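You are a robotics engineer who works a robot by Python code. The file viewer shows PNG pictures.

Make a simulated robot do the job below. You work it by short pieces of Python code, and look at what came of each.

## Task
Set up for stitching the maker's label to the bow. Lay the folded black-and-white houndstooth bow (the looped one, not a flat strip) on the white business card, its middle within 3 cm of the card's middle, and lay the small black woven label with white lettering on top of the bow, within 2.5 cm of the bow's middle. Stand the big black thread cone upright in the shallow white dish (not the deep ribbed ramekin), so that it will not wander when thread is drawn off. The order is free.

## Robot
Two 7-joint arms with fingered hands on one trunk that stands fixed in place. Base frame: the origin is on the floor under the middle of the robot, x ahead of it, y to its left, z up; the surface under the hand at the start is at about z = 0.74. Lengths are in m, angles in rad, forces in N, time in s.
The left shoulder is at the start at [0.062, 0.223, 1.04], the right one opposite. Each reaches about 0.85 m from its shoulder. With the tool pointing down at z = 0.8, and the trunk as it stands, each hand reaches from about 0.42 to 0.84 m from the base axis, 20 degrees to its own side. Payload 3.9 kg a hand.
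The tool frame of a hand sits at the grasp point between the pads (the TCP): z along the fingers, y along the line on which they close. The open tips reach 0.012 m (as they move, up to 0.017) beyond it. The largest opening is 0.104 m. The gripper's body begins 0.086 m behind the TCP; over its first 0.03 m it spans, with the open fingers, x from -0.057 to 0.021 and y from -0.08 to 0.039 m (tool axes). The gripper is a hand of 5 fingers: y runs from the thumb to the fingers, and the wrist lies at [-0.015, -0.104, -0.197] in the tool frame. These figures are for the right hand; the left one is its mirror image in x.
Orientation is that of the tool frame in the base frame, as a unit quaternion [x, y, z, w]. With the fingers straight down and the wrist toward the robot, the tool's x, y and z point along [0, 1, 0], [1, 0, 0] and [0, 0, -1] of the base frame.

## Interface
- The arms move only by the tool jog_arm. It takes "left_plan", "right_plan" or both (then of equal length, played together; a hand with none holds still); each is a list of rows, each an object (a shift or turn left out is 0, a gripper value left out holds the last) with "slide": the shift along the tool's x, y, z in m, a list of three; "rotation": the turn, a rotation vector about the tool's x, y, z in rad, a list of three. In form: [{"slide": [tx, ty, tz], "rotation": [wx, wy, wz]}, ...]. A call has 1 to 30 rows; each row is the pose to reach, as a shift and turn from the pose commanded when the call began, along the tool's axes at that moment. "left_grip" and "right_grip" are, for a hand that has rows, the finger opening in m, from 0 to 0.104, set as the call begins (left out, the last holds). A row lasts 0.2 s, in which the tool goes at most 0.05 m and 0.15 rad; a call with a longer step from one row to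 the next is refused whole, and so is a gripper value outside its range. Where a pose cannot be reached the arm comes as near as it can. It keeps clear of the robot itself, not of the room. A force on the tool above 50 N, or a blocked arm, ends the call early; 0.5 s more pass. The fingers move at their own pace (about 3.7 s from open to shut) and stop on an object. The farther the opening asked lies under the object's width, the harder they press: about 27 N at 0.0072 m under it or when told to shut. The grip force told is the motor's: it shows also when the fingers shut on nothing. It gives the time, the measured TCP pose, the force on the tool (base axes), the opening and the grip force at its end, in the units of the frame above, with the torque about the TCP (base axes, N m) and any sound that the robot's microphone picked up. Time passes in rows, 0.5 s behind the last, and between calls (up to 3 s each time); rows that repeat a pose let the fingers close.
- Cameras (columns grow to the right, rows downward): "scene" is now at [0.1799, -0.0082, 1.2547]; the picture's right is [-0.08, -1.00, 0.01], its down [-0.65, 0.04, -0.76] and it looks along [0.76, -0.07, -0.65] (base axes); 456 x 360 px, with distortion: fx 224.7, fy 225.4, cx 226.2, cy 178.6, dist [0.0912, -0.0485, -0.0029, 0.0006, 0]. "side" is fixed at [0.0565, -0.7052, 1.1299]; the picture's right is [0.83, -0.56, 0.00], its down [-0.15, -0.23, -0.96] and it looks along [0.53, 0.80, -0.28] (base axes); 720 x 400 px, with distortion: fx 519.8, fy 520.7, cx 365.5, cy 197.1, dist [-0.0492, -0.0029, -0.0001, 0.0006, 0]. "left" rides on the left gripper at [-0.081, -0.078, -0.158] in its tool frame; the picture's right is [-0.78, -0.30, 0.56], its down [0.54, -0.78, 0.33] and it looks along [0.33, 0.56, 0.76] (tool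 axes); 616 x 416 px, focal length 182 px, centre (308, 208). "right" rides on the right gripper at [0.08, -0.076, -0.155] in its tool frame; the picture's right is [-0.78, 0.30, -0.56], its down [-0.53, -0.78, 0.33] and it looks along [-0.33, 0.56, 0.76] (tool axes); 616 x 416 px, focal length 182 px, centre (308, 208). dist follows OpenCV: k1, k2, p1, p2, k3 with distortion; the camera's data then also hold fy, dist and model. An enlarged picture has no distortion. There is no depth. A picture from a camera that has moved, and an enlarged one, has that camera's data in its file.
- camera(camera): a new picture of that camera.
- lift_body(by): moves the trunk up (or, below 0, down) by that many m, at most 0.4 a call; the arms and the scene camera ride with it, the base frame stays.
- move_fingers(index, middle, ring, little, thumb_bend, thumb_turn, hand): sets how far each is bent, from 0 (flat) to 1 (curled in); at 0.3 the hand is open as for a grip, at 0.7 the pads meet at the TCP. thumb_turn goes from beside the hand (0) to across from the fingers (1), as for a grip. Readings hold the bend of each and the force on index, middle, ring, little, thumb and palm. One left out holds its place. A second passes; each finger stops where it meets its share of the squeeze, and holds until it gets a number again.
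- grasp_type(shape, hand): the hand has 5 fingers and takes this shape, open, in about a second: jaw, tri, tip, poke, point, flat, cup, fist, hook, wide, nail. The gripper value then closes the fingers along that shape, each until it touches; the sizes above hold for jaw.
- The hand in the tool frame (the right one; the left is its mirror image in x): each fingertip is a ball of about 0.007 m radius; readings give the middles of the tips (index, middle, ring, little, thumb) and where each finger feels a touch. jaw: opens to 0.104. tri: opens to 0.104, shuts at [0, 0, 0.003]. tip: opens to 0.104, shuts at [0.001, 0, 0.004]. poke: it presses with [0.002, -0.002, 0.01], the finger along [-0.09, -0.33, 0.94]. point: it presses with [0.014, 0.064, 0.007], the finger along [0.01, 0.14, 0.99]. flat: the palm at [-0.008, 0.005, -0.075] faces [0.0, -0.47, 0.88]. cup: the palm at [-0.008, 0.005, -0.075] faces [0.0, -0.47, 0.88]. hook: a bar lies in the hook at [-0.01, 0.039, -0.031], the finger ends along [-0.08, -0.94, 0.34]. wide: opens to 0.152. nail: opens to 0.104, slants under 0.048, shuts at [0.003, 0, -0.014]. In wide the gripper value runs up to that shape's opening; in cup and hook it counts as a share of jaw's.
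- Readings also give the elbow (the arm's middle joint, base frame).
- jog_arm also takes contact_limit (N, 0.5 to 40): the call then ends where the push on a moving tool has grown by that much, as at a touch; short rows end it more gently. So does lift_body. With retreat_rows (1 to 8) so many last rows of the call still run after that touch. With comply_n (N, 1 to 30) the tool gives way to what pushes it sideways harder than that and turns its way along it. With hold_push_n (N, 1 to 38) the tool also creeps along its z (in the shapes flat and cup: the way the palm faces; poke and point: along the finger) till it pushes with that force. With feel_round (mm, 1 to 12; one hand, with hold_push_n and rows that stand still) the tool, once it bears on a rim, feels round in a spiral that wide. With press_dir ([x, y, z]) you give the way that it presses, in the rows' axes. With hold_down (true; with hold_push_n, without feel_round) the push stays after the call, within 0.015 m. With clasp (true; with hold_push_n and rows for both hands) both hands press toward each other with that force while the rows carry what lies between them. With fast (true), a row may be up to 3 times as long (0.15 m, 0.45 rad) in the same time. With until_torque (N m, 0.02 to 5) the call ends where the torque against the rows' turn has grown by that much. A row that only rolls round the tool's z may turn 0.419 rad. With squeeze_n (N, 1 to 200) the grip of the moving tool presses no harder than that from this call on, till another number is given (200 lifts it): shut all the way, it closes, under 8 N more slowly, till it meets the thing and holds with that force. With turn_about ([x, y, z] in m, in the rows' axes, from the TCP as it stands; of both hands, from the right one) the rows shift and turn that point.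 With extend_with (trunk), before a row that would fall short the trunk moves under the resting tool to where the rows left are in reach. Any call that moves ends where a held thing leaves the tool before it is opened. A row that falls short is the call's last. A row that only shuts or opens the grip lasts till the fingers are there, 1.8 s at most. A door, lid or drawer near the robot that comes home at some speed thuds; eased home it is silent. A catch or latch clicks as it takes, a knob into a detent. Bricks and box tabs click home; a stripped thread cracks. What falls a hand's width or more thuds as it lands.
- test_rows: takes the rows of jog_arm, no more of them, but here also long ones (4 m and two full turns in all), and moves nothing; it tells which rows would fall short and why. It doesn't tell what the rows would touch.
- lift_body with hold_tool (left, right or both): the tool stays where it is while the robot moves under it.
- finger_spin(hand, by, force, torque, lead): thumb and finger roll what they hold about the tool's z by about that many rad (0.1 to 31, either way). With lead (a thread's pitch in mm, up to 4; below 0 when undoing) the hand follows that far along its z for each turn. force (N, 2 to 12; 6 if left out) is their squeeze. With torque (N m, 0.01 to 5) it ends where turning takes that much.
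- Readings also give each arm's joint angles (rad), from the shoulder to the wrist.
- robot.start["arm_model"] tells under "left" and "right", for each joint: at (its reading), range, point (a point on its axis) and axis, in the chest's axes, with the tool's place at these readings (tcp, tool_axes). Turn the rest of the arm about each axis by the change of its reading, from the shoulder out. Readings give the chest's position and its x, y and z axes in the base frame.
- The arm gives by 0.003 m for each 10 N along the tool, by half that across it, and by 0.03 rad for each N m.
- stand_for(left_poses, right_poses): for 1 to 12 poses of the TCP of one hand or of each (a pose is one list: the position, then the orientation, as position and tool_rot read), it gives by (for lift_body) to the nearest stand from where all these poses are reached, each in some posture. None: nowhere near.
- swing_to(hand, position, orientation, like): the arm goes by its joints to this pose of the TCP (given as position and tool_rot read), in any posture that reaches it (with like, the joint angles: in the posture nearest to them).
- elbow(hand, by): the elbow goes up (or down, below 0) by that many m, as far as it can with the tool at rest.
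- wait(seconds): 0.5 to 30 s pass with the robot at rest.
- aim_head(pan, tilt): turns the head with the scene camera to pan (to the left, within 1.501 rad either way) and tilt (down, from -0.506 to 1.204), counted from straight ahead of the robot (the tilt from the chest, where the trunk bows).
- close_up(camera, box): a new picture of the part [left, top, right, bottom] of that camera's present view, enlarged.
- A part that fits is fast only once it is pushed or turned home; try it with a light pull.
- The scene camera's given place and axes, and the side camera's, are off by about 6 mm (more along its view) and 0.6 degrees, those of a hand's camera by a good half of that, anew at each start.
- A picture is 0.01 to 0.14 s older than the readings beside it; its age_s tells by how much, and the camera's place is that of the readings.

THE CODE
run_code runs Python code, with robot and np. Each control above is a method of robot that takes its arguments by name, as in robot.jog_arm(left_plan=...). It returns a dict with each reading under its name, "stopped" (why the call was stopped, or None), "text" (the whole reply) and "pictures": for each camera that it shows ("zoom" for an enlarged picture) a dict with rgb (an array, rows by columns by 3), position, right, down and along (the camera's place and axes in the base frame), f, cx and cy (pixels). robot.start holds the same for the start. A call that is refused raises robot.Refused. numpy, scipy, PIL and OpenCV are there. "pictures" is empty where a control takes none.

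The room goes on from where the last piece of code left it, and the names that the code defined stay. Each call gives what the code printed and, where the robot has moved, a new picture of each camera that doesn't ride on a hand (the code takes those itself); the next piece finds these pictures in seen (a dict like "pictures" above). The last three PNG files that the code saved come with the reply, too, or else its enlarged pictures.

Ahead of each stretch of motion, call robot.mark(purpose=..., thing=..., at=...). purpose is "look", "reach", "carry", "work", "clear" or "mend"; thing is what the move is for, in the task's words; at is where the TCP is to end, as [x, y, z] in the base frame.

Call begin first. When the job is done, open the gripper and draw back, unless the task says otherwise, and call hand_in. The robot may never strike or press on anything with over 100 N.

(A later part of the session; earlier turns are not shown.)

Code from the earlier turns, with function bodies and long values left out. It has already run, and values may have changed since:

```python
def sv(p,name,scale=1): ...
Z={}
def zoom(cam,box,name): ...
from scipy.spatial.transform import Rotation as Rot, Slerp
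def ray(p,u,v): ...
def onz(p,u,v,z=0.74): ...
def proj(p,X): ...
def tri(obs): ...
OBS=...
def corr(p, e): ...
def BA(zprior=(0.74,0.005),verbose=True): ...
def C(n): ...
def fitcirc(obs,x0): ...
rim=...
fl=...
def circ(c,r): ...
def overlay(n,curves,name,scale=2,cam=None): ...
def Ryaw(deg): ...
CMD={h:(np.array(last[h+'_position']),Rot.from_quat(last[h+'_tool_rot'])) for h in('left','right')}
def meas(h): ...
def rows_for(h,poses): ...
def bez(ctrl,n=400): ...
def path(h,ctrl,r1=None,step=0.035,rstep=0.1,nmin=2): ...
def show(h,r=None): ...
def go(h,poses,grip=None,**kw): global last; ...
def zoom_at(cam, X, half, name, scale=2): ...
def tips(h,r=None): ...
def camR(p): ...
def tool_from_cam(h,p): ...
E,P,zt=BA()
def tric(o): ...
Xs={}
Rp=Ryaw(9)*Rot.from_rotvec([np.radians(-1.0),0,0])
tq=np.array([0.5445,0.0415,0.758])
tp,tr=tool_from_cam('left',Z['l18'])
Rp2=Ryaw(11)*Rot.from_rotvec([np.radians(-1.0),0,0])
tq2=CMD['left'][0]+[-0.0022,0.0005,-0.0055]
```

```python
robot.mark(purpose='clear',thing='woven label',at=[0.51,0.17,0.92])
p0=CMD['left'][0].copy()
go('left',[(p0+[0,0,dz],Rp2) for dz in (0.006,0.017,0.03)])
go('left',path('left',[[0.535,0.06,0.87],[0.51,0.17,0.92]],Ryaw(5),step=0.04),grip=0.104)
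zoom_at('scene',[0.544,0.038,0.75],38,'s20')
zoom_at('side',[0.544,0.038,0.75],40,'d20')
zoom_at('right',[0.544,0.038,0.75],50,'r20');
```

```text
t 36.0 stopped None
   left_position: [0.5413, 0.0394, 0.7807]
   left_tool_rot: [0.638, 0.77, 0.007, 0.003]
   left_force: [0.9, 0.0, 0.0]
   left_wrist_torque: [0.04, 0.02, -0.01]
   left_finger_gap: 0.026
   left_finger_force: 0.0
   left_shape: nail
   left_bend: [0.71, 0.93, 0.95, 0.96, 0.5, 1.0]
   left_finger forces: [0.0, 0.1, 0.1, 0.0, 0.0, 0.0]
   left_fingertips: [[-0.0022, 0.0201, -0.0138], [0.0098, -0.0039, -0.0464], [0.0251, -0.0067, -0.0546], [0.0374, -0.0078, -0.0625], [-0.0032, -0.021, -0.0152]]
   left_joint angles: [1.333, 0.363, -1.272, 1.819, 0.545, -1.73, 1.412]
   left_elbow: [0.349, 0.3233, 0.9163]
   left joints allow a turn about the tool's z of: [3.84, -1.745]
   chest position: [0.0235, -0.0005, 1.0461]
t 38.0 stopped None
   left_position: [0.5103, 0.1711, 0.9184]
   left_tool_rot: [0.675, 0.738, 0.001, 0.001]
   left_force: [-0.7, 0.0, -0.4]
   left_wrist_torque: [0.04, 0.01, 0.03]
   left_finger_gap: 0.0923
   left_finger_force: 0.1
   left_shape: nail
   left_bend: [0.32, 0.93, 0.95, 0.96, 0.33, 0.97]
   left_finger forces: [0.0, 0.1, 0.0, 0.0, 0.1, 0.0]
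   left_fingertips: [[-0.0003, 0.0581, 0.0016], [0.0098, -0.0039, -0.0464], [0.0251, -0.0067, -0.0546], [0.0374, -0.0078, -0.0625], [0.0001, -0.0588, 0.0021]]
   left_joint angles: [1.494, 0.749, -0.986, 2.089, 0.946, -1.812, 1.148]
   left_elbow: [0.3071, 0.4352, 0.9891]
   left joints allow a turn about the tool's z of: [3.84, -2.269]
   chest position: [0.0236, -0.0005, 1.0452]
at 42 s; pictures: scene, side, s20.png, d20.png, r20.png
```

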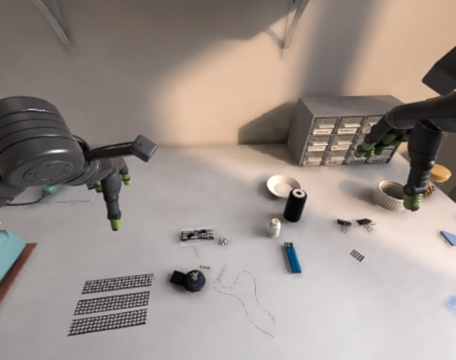

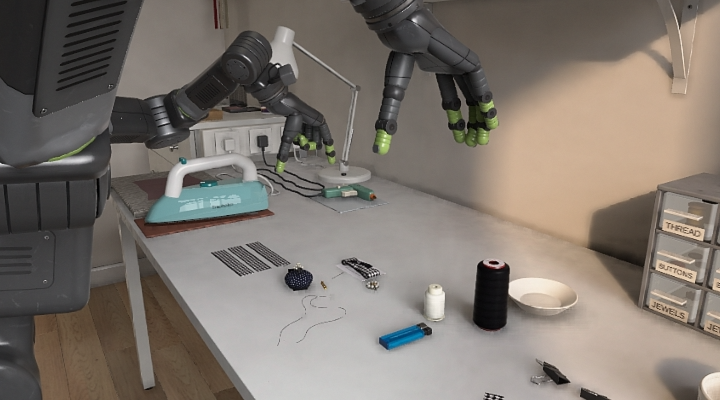

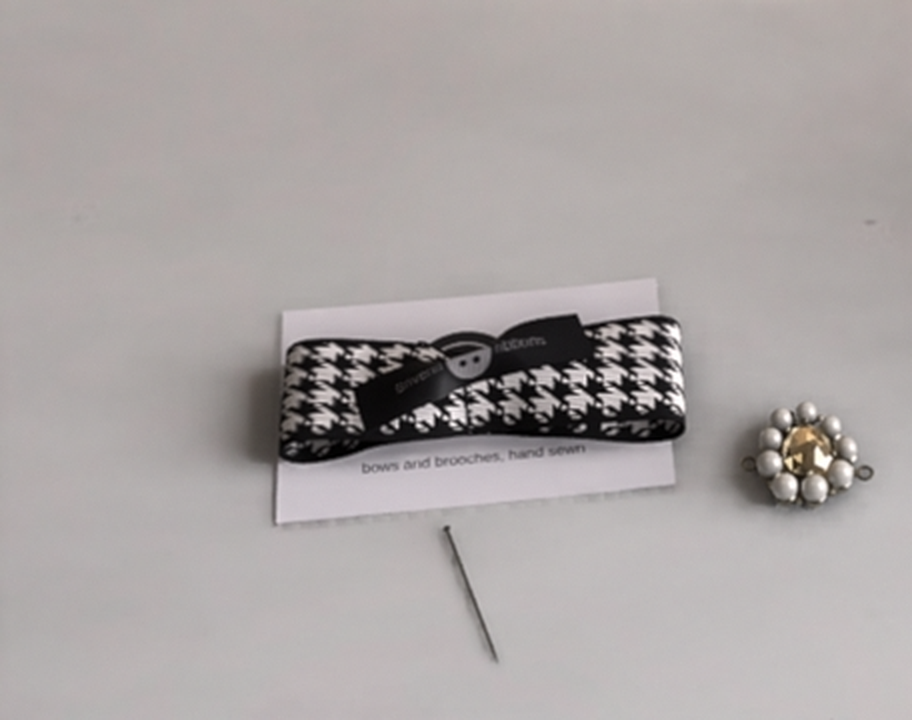

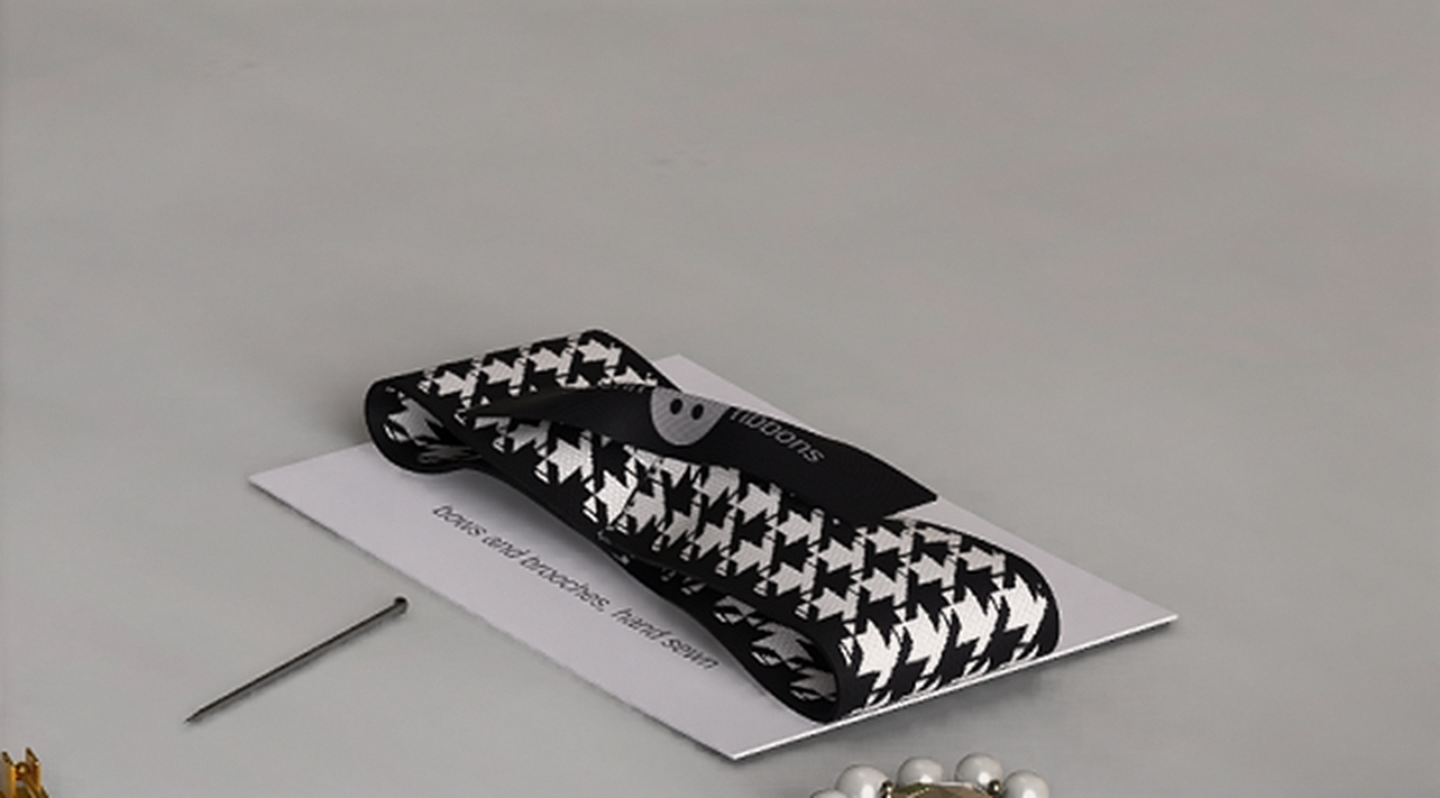

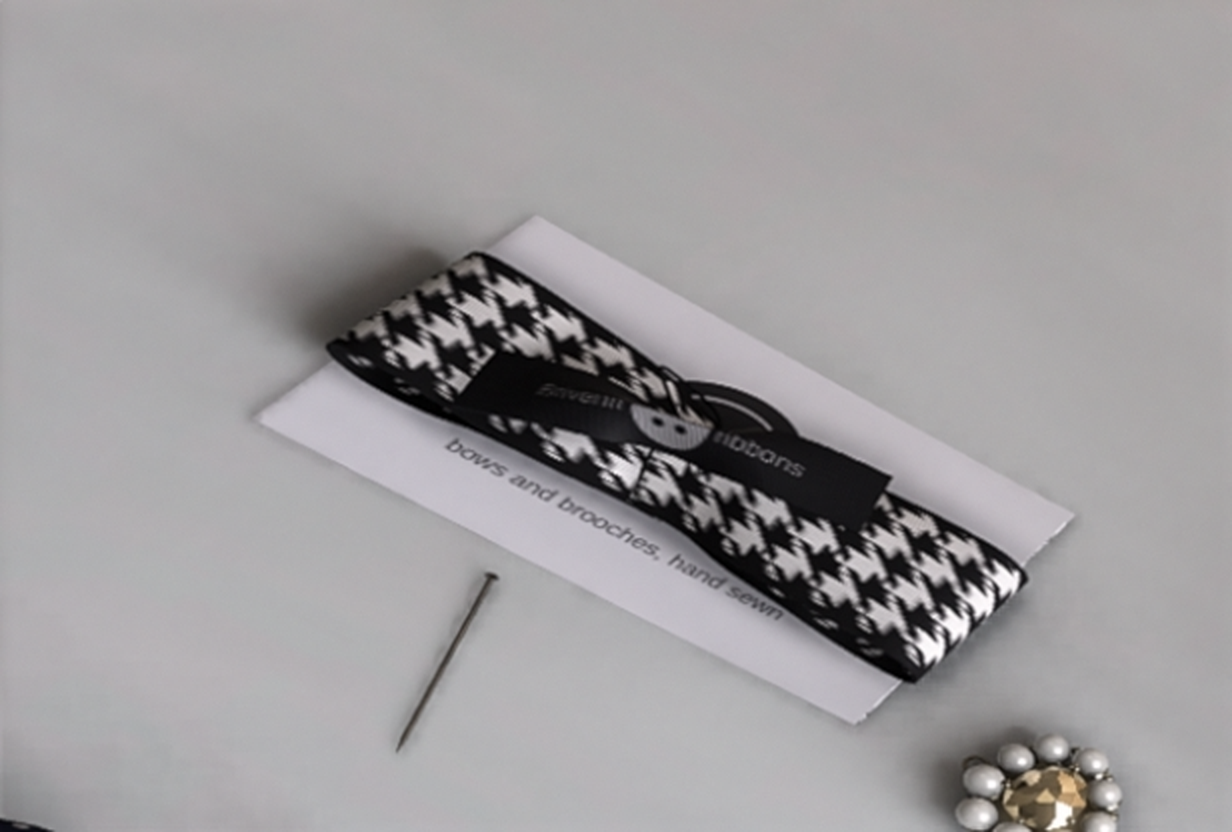

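```python
print('cab',onz(C('right0'),621/2,336/2,0.74),onz(C('left0'),977/2,62/2,0.74),onz(C('left0'),880/2,40/2,0.74))
cone=P['cone_top'].copy(); dish=P['dish_c'].copy(); print(cone,dish,fitcirc(fl,[0.705,-0.242,0.745,0.03]),fitcirc(rim,[0.705,-0.242,0.765,0.055]))
print(meas('right')[0],CMD['right'][0])
Rk=Ryaw(0)
tk=np.array([cone[0],cone[1]+0.0025,0.862])
pk=path('right',[[0.55,-0.24,1.0],[tk[0],tk[1],0.95],tk],Rk,step=0.035)
print(len(pk),robot.test_rows(right_plan=rows_for('right',pk))['text'])
```

```text
cab [ 0.8396 -0.332   0.74  ] [ 0.8292 -0.3324  0.74  ] [ 0.979  -0.3262  0.74  ]
[ 0.5935 -0.2319  0.8381] [ 0.703  -0.2374  0.7486] (array([ 0.7026, -0.2371,  0.7488,  0.031 ]), np.float64(0.0009060700903460381)) (array([ 0.7021, -0.2364,  0.7643,  0.0546]), np.float64(0.002603627964360769))
[ 0.4315 -0.265   1.0321] [ 0.4312 -0.2651  1.0322]
12 every row is in reach
right fingertips at the last pose, as now bent (base frame): [[0.651, -0.223, 0.86], [0.652, -0.24, 0.859], [0.652, -0.257, 0.863], [0.65, -0.272, 0.882], [0.534, -0.229, 0.861]]
at 44 s; pictures: scene, side
```

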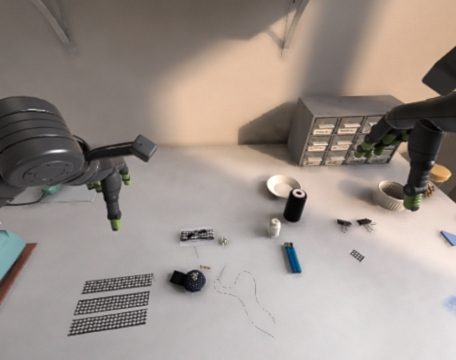

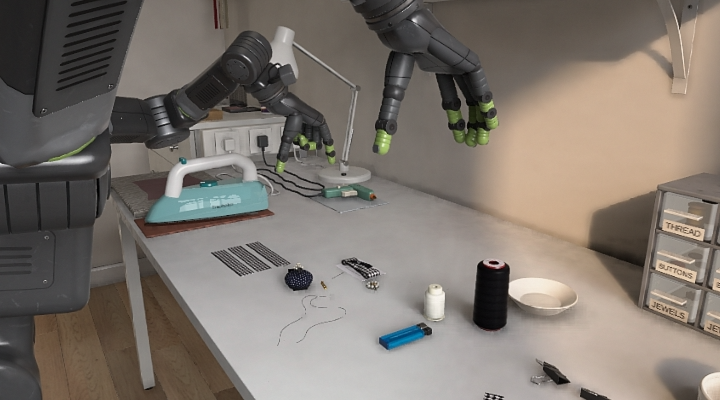

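```python
robot.mark(purpose='reach',thing='black thread cone',at=[float(tk[0]),float(tk[1]),0.815])
last=robot.grasp_type(shape='tri',hand='right'); show('right')
tk[2]=0.852
go('right',path('right',[[0.55,-0.24,1.0],[tk[0],tk[1],0.95],tk],Rk,step=0.03),grip=0.072)
zoom_at('right',cone,95,'r21')
zoom_at('side',cone+[0,0,0.01],90,'d21')
zoom_at('left',cone,50,'l21');
```

```text
t 45.9 stopped None
   right_position: [0.4313, -0.2649, 1.0321]
   right_tool_rot: [0.707, 0.707, 0.0, -0.001]
   right_force: [0.0, 0.4, 0.0]
   right_wrist_torque: [-0.01, 0.0, 0.03]
   right_finger_gap: 0.102
   right_finger_force: 0.1
   right_shape: tri
   right_bend: [0.31, 0.3, 0.92, 0.92, 0.3, 0.97]
   right_finger forces: [0.0, 0.0, 0.0, 0.0, 0.0, 0.0]
   right_fingertips: [[0.008, 0.0584, 0.0029], [-0.0082, 0.0594, 0.0042], [-0.0245, -0.007, -0.0504], [-0.037, -0.0093, -0.0562], [-0.0007, -0.0586, 0.0022]]
   right_joint angles: [0.098, 2.222, 0.501, 2.169, 1.81, -1.044, 0.922]
   right_elbow: [0.0939, -0.4758, 1.242]
   chest position: [0.0236, -0.0004, 1.0452]
t 50.0 stopped None
   right_position: [0.5923, -0.2284, 0.8538]
   right_tool_rot: [0.708, 0.706, 0.0, -0.001]
   right_force: [0.5, -0.3, 0.3]
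   right_wrist_torque: [0.02, -0.01, 0.0]
   right_finger_gap: 0.0705
   right_finger_force: 0.0
   right_shape: tri
   right_bend: [0.42, 0.43, 0.95, 0.96, 0.44, 0.99]
   right_finger forces: [0.0, 0.0, 0.0, 0.0, 0.0, 0.0]
   right_fingertips: [[0.0088, 0.0424, 0.0035], [-0.0088, 0.0434, 0.0039], [-0.0247, -0.0072, -0.0546], [-0.037, -0.0079, -0.0619], [0.0, -0.0436, 0.0033]]
   right_joint angles: [-0.806, 2.403, 0.798, 1.792, 1.279, -0.796, 1.194]
   right_elbow: [0.2797, -0.4328, 1.1664]
   right joints allow a turn about the tool's z of: [0.873, -1.745]
   chest position: [0.0245, -0.0003, 1.0477]
Traceback (most recent call last):
  File "code29", line 8, in <module>
    zoom_at('left',cone,50,'l21');
    ~~~~~~~^^^^^^^^^^^^^^^^^^^^^^
  File "code11", line 8, in zoom_at
    q=robot.close_up(camera=cam,box=box)['pictures']['zoom'];Z[name]=q;CAM[name]=cam;TOOL[name]=last
      ~~~~~~~~~~~~~~^^^^^^^^^^^^^^^^^^^^
Refused: 706 is not a number from 0 to 616
at 54 s; pictures: scene, side, r21.png, d21.png
```

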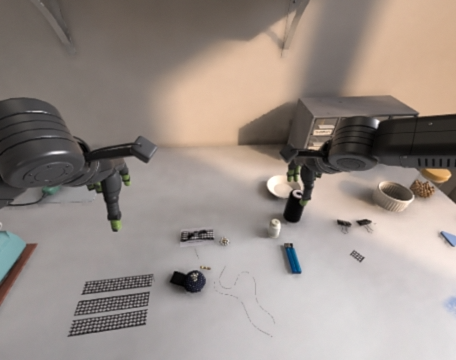

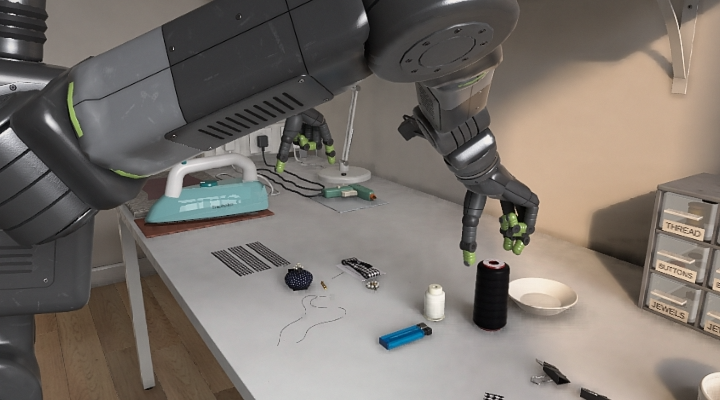

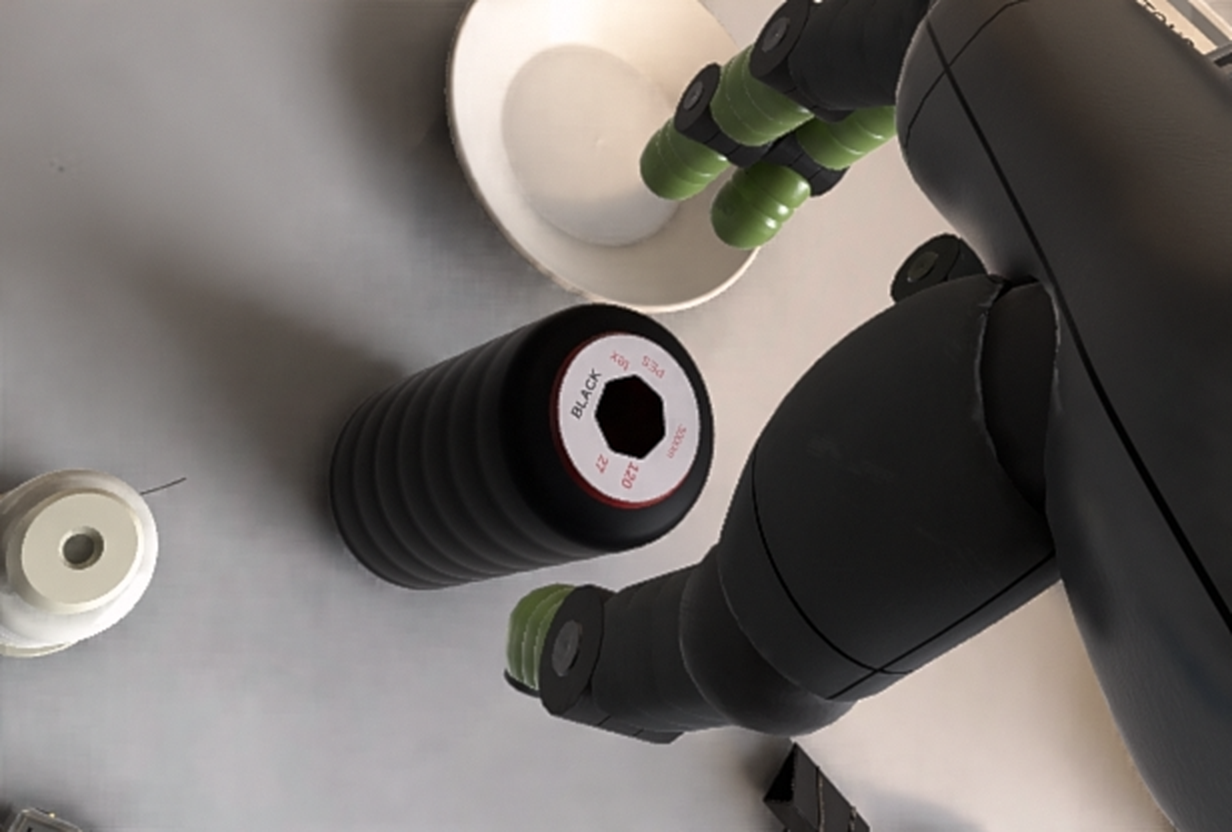

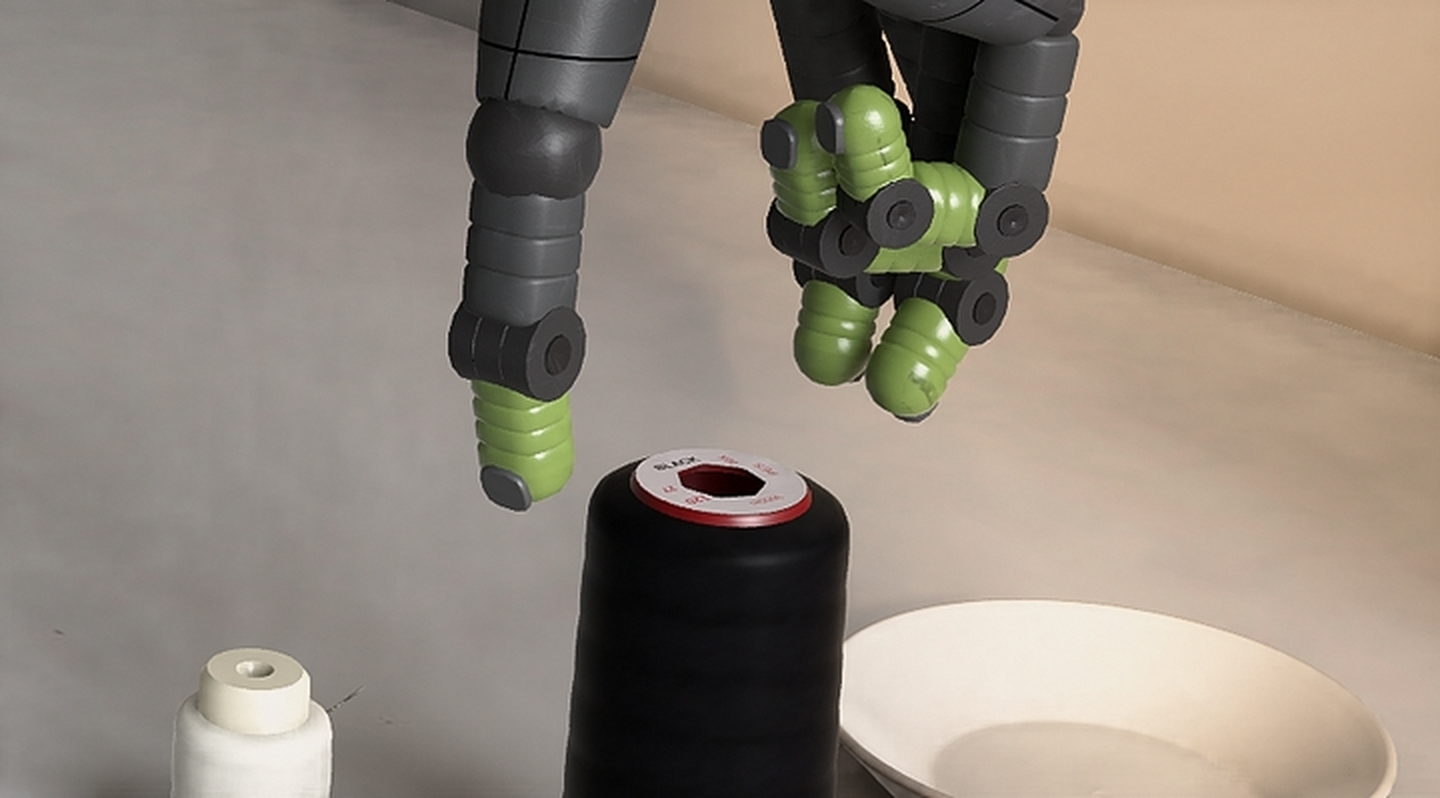

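```python
OBS['cone_top']+=[('r21',630/2,417/2),('d21',721/2,481/2)];OBS['spool_top']+=[('r21',81/2,548/2),('d21',254/2,670/2)];OBS['dish_c']+=[('r21',600/2,142/2)]
E,P,zt=BA(zprior=(0.7398,0.001),verbose=False);print(zt,E['right'],P['cone_top'],P['dish_c'])
tp,tr=tool_from_cam('right',Z['r21']);print(tp,tips('right'))
for nm,o in {'idx':[('r21',674/2,163/2),('d21',832/2,347/2)],'mid':[('r21',743/2,214/2),('d21',905/2,378/2)],'thumb':[('r21',548/2,638/2),('d21',528/2,456/2)],'cone':[('r21',630/2,417/2),('d21',721/2,481/2)]}.items():
    X,r_=tric(o);Xs[nm]=X;print(nm,X,r_,tr.inv().apply(X-tp))
off=Xs['cone']-((Xs['idx']+Xs['mid'])/2+Xs['thumb'])/2;print(off)
g=tk+[off[0],off[1],0];g[2]=0.815
d=P['dish_c']-P['cone_top'];d[2]=0
print(robot.test_rows(right_plan=rows_for('right',[(g,Rk),(g+[0,0,0.045],Rk),(g+d+[0,0,0.045],Rk),(g+d+[0,0,0.005],Rk),(g+d+[0,0,0.08],Rk),([0.55,-0.26,0.97],Rk)]))['text'])
```

```text
0.7400190054666734 [-0.0038  0.0053  0.0018 -0.0017 -0.0021 -0.0136] [ 0.5924 -0.2325  0.8384] [ 0.7017 -0.2385  0.7489]
[ 0.5924 -0.2295  0.8555] [[ 0.6347 -0.2197  0.8503]
 [ 0.6357 -0.2373  0.8498]
 [ 0.5851 -0.2532  0.9084]
 [ 0.5844 -0.2655  0.9157]
 [ 0.5487 -0.2283  0.8506]]
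idx [ 0.6366 -0.218   0.8497] [0. 0.] [0.0115 0.0443 0.0056]
mid [ 0.636  -0.2357  0.8495] [0. 0.] [-0.0062  0.0437  0.0058]
thumb [ 0.5499 -0.2259  0.8505] [0.0005 0.0005] [ 0.0036 -0.0425  0.0052]
cone [ 0.5924 -0.2325  0.8384] [0. 0.] [-0.003   0.0002  0.0171]
[-0.0007 -0.0061 -0.0117]
every row is in reach
right fingertips at the last pose, as now bent (base frame): [[0.592, -0.25, 0.967], [0.592, -0.268, 0.967], [0.542, -0.284, 1.026], [0.541, -0.296, 1.033], [0.505, -0.259, 0.968]]
at 56 s; pictures: scene, side
```

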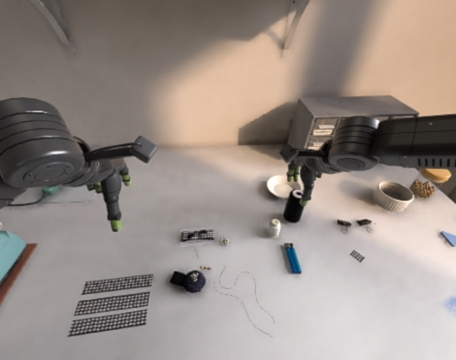

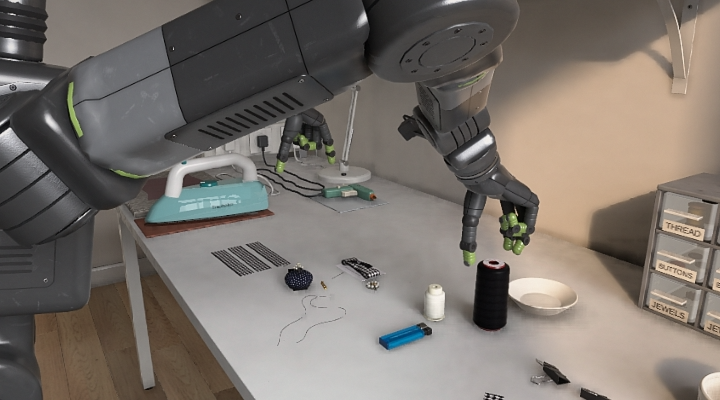

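```python
g=tk+[-0.0003,-0.0052,0];g[2]=0.8135
go('right',path('right',[[g[0],g[1],0.84],g],Rk,step=0.014))
go('right',[CMD['right']],grip=0.03,squeeze_n=10)
zoom_at('right',cone,95,'r22')
zoom_at('side',cone+[0,0,-0.035],110,'d22');
```

```text
t 60.0 stopped None
   right_position: [0.593, -0.2338, 0.8144]
   right_tool_rot: [0.707, 0.707, -0.001, -0.001]
   right_force: [-0.1, -1.0, -0.6]
   right_wrist_torque: [0.0, 0.04, 0.02]
   right_finger_gap: 0.0705
   right_finger_force: 0.1
   right_shape: tri
   right_bend: [0.42, 0.43, 0.95, 0.96, 0.44, 0.99]
   right_finger forces: [0.0, 0.0, 0.1, 0.0, 0.0, 0.0]
   right_fingertips: [[0.0088, 0.0424, 0.0035], [-0.0088, 0.0434, 0.0039], [-0.0247, -0.0072, -0.0546], [-0.037, -0.0079, -0.0619], [0.0, -0.0436, 0.0033]]
   right_joint angles: [-0.881, 2.402, 0.77, 1.787, 1.168, -0.744, 1.269]
   right_elbow: [0.2868, -0.4322, 1.1515]
   right joints allow a turn about the tool's z of: [0.873, -0.349]
   chest position: [0.0245, -0.0003, 1.0477]
t 61.8 stopped None
   right_position: [0.593, -0.2337, 0.8141]
   right_tool_rot: [0.707, 0.707, -0.001, -0.001]
   right_force: [0.7, -0.3, -0.1]
   right_mean force: [-0.06, -0.14, -0.01]
   right_wrist_torque: [0.01, 0.0, -0.01]
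   right_finger_gap: 0.04
   right_finger_force: 9.8
   right_shape: tri
   right_bend: [0.55, 0.56, 0.98, 0.99, 0.54, 1.0]
   right_finger forces: [4.0, 4.1, 0.0, 0.1, 8.0, 0.0]
   right_fingertips: [[0.0079, 0.0265, 0.0041], [-0.0097, 0.0265, 0.0025], [-0.0252, -0.007, -0.0603], [-0.0359, -0.0082, -0.0659], [0.0002, -0.0274, 0.0032]]
   right_touch: [[0.0078, 0.0224, 0.0035], [-0.0076, 0.0211, 0.003], -, -, [0.0012, -0.0203, 0.0033]]
   right_joint angles: [-0.881, 2.402, 0.77, 1.787, 1.168, -0.744, 1.271]
   right_elbow: [0.2868, -0.4322, 1.1515]
   right joints allow a turn about the tool's z of: [0.873, -0.349]
   chest position: [0.0247, -0.0003, 1.0477]
at 65 s; pictures: scene, side, r22.png, d22.png
```

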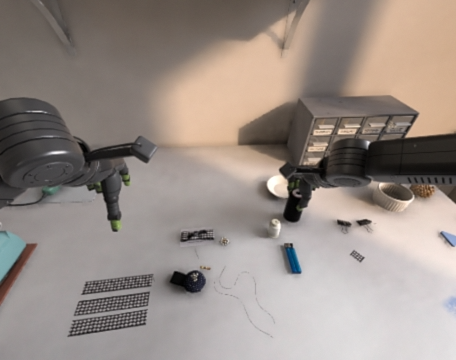

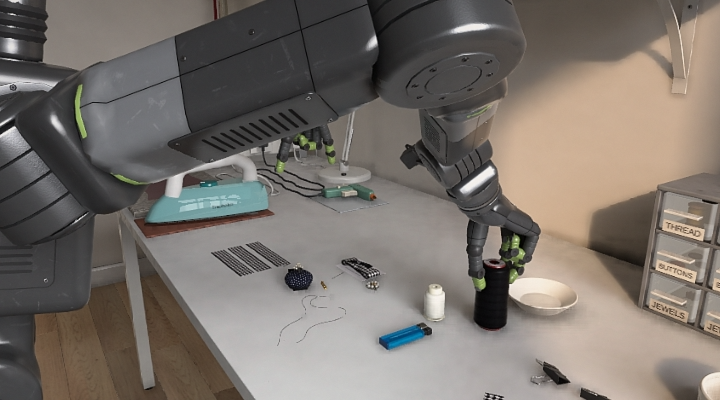

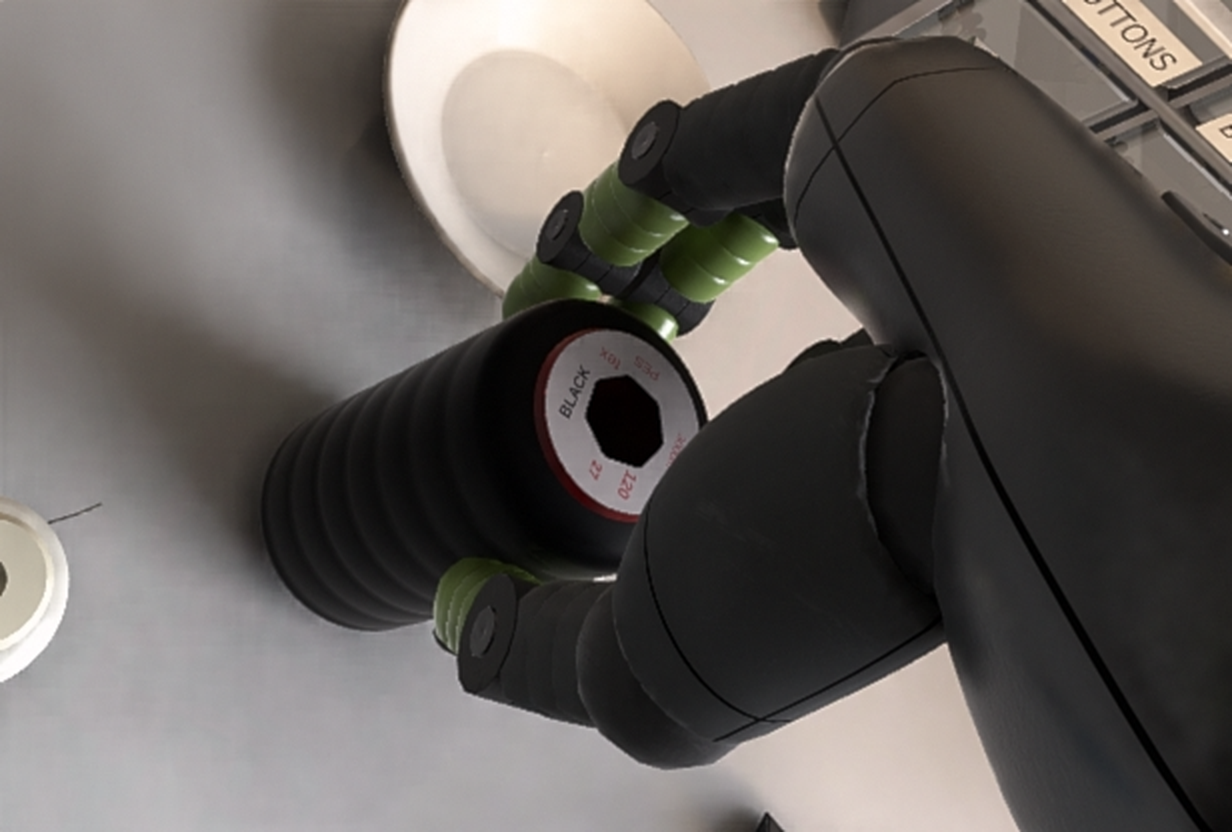

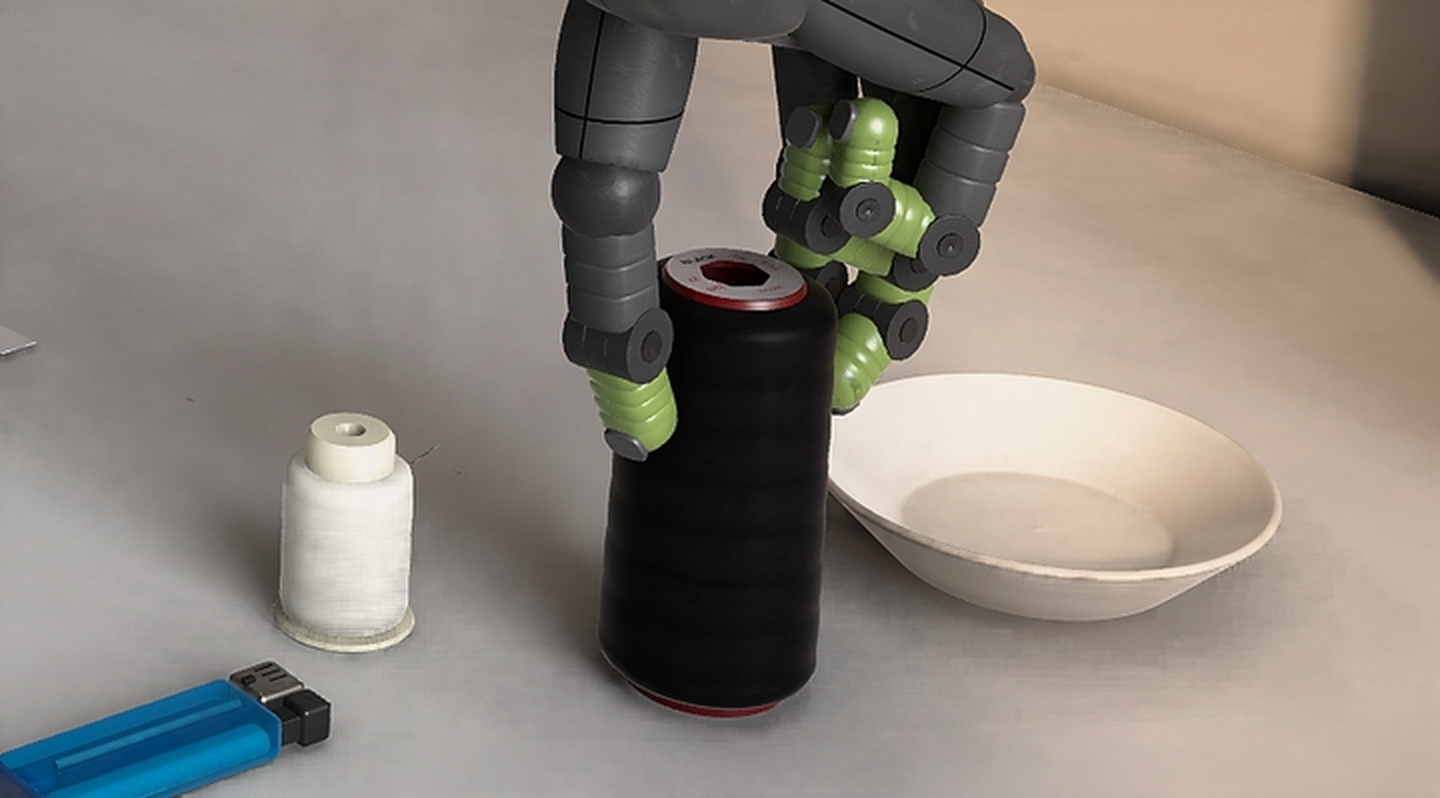

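```python
d=P['dish_c']-P['cone_top'];d[2]=0
e=g+d+[0,0,0.019]
up=np.array([0,0,1.0])
pc=path('right',[g+0.05*up,g+0.062*up,g+d+0.062*up,g+d+0.05*up,e],Rk,step=0.018)
print(np.array([p-g for p,r in pc])[:,[0,2]].T)
t=robot.test_rows(right_plan=rows_for('right',pc))['text'];print(t)
if t.startswith('every'):
    robot.mark(purpose='carry',thing='black thread cone',at=[float(e[0]),float(e[1]),0.822])
    go('right',pc)
    zoom_at('right',P['dish_c']+[0,0,0.04],85,'r23')
    zoom_at('side',P['dish_c']+[0,0,0.05],90,'d23');
```

```text
[[0.     0.0001 0.0007 0.0041 0.0142 0.0297 0.0473 0.0651 0.082  0.0967
  0.1063 0.109  0.1093 0.1093]
 [0.0024 0.0093 0.0198 0.0328 0.0445 0.0515 0.0545 0.0549 0.0527 0.0476
  0.0384 0.0283 0.0214 0.019 ]]
every row is in reach
right fingertips at the last pose, as now bent (base frame): [[0.728, -0.231, 0.83], [0.727, -0.249, 0.83], [0.697, -0.265, 0.899], [0.696, -0.277, 0.905], [0.675, -0.24, 0.831]]
t 70.4 stopped None
   right_position: [0.7031, -0.2406, 0.8343]
   right_tool_rot: [0.707, 0.707, 0.001, 0.002]
   right_force: [-0.3, 0.1, -1.3]
   right_wrist_torque: [0.02, -0.04, -0.02]
   right_finger_gap: 0.0392
   right_finger_force: 10.3
   right_shape: tri
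   right_bend: [0.55, 0.57, 1.0, 1.0, 0.55, 1.0]
   right_finger forces: [3.3, 4.7, 0.1, 0.0, 8.0, 0.0]
   right_fingertips: [[0.0073, 0.0262, 0.0038], [-0.009, 0.0248, 0.0036], [-0.025, -0.0044, -0.0659], [-0.0365, -0.006, -0.0706], [0.0002, -0.0274, 0.0032]]
   right_touch: [[0.0067, 0.0208, 0.0037], [-0.0065, 0.0204, 0.0032], -, -, [0.0016, -0.021, 0.0031]]
   right_joint angles: [-1.091, 2.557, 0.997, 1.255, 1.473, -0.759, 0.803]
   right_elbow: [0.3345, -0.3903, 1.1125]
   right joints allow a turn about the tool's z of: [0.175, -0.524]
   chest position: [0.0257, 0.0004, 1.0464]
at 73 s; pictures: scene, side, r23.png, d23.png
```

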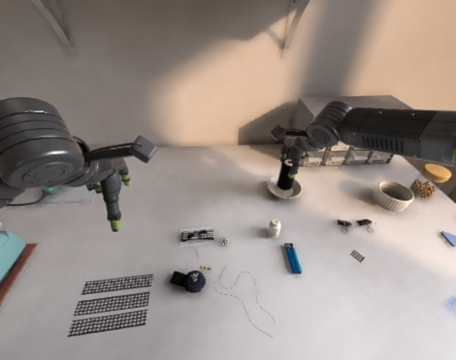

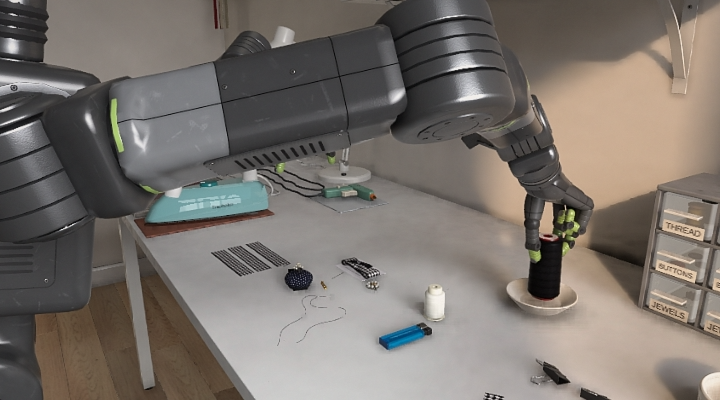

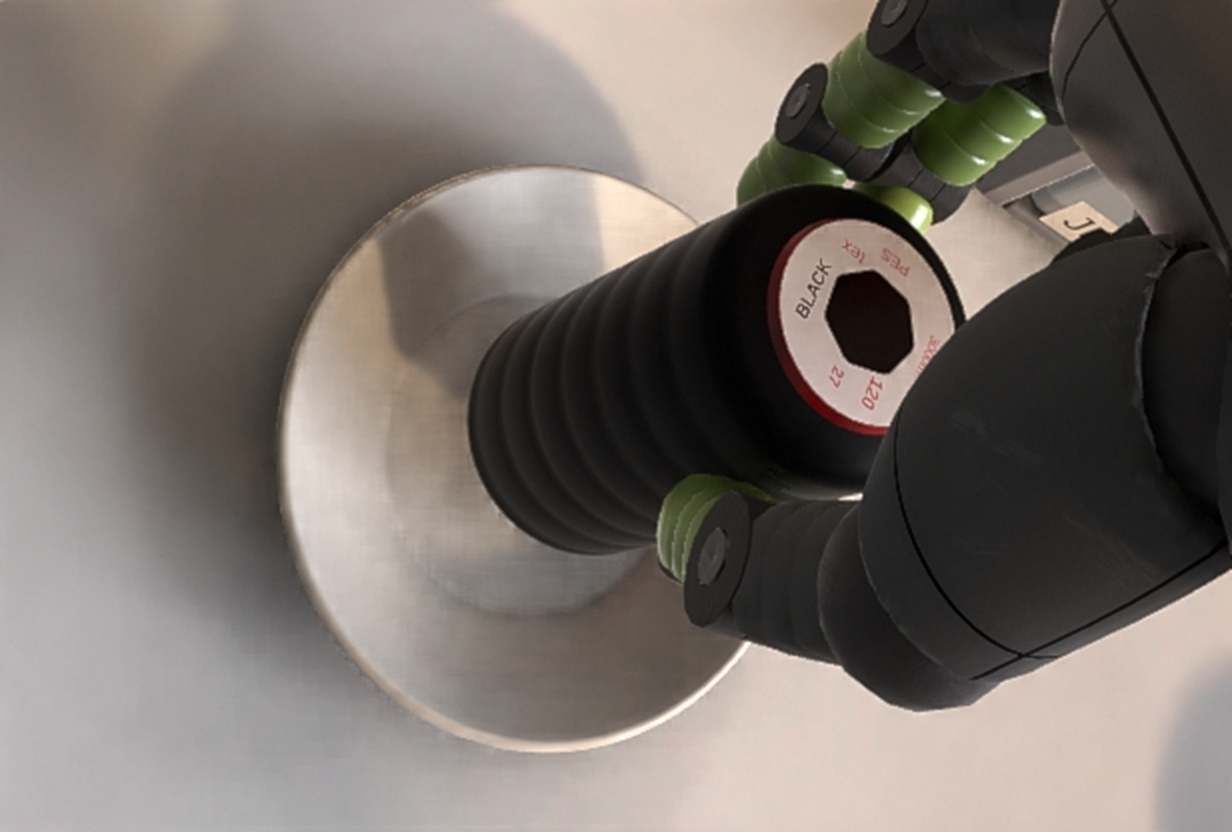

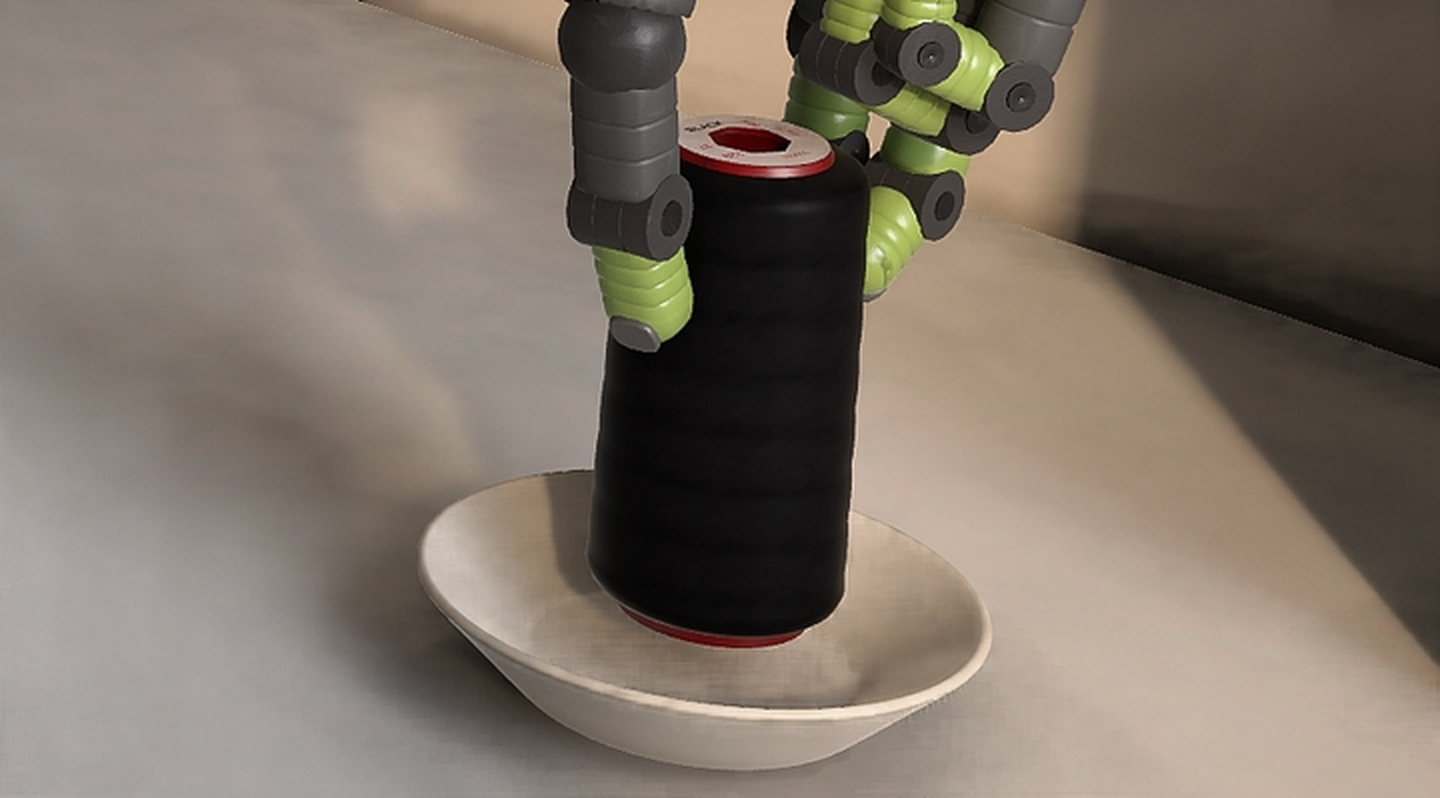

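```python
X,r_=tric([('r23',871/2,322/2),('d23',751/2,140/2)]);print(X,r_,P['dish_c'])
dd=P['dish_c']-X;dd[2]=0
pl=[(e+dd*min(1,(i+1)/2)-dz*up,Rk) for i,dz in enumerate((0.003,0.0065,0.009,0.0105,0.012,0.0135,0.015,0.0165,0.018))]
t=robot.test_rows(right_plan=rows_for('right',pl))['text'];print(t)
if t.startswith('every') and np.linalg.norm(dd)<0.006:
    go('right',pl,contact_limit=2.5)
    zoom_at('right',P['dish_c']+[0,0,0.04],85,'r24')
    zoom_at('side',P['dish_c']+[0,0,0.05],90,'d24');
```

```text
[ 0.7022 -0.2386  0.8585] [0.0003 0.0003] [ 0.7017 -0.2385  0.7489]
every row is in reach
right fingertips at the last pose, as now bent (base frame): [[0.729, -0.231, 0.812], [0.728, -0.25, 0.812], [0.698, -0.265, 0.882], [0.696, -0.277, 0.887], [0.676, -0.239, 0.813]]
t 77.6 stopped stopped in row 7 (right hand): the force on the tool changed by as much as was asked; the commanded pose now lies on the row's line, as far along as the tool got
   right_position: [0.7037, -0.2395, 0.8222]
   right_tool_rot: [0.707, 0.707, 0.001, 0.002]
   right_force: [-0.5, -0.2, 0.4]
   right_wrist_torque: [-0.01, 0.0, 0.02]
   right_finger_gap: 0.0374
   right_finger_force: 9.5
   right_shape: tri
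   right_bend: [0.55, 0.56, 1.0, 1.0, 0.55, 1.0]
   right_finger forces: [2.7, 4.8, 0.0, 0.1, 8.2, 0.0]
   right_fingertips: [[0.009, 0.0278, 0.004], [-0.0096, 0.0262, 0.0035], [-0.025, -0.0044, -0.0659], [-0.0365, -0.006, -0.0706], [-0.0001, -0.0253, 0.0027]]
   right_touch: [[0.0068, 0.0214, 0.0043], [-0.0078, 0.0209, 0.004], -, -, [0.0008, -0.022, 0.0025]]
   right_joint angles: [-1.107, 2.562, 0.988, 1.253, 1.459, -0.738, 0.82]
   right_elbow: [0.3386, -0.388, 1.1118]
   right joints allow a turn about the tool's z of: [0.0, -0.524]
   chest position: [0.0255, 0.0004, 1.0463]
   stopped in row 7 (right hand): the force on the tool changed by as much as was asked; the commanded pose now lies on the row's line, as far along as the tool got
at 80 s; pictures: scene, side, r24.png, d24.png
```

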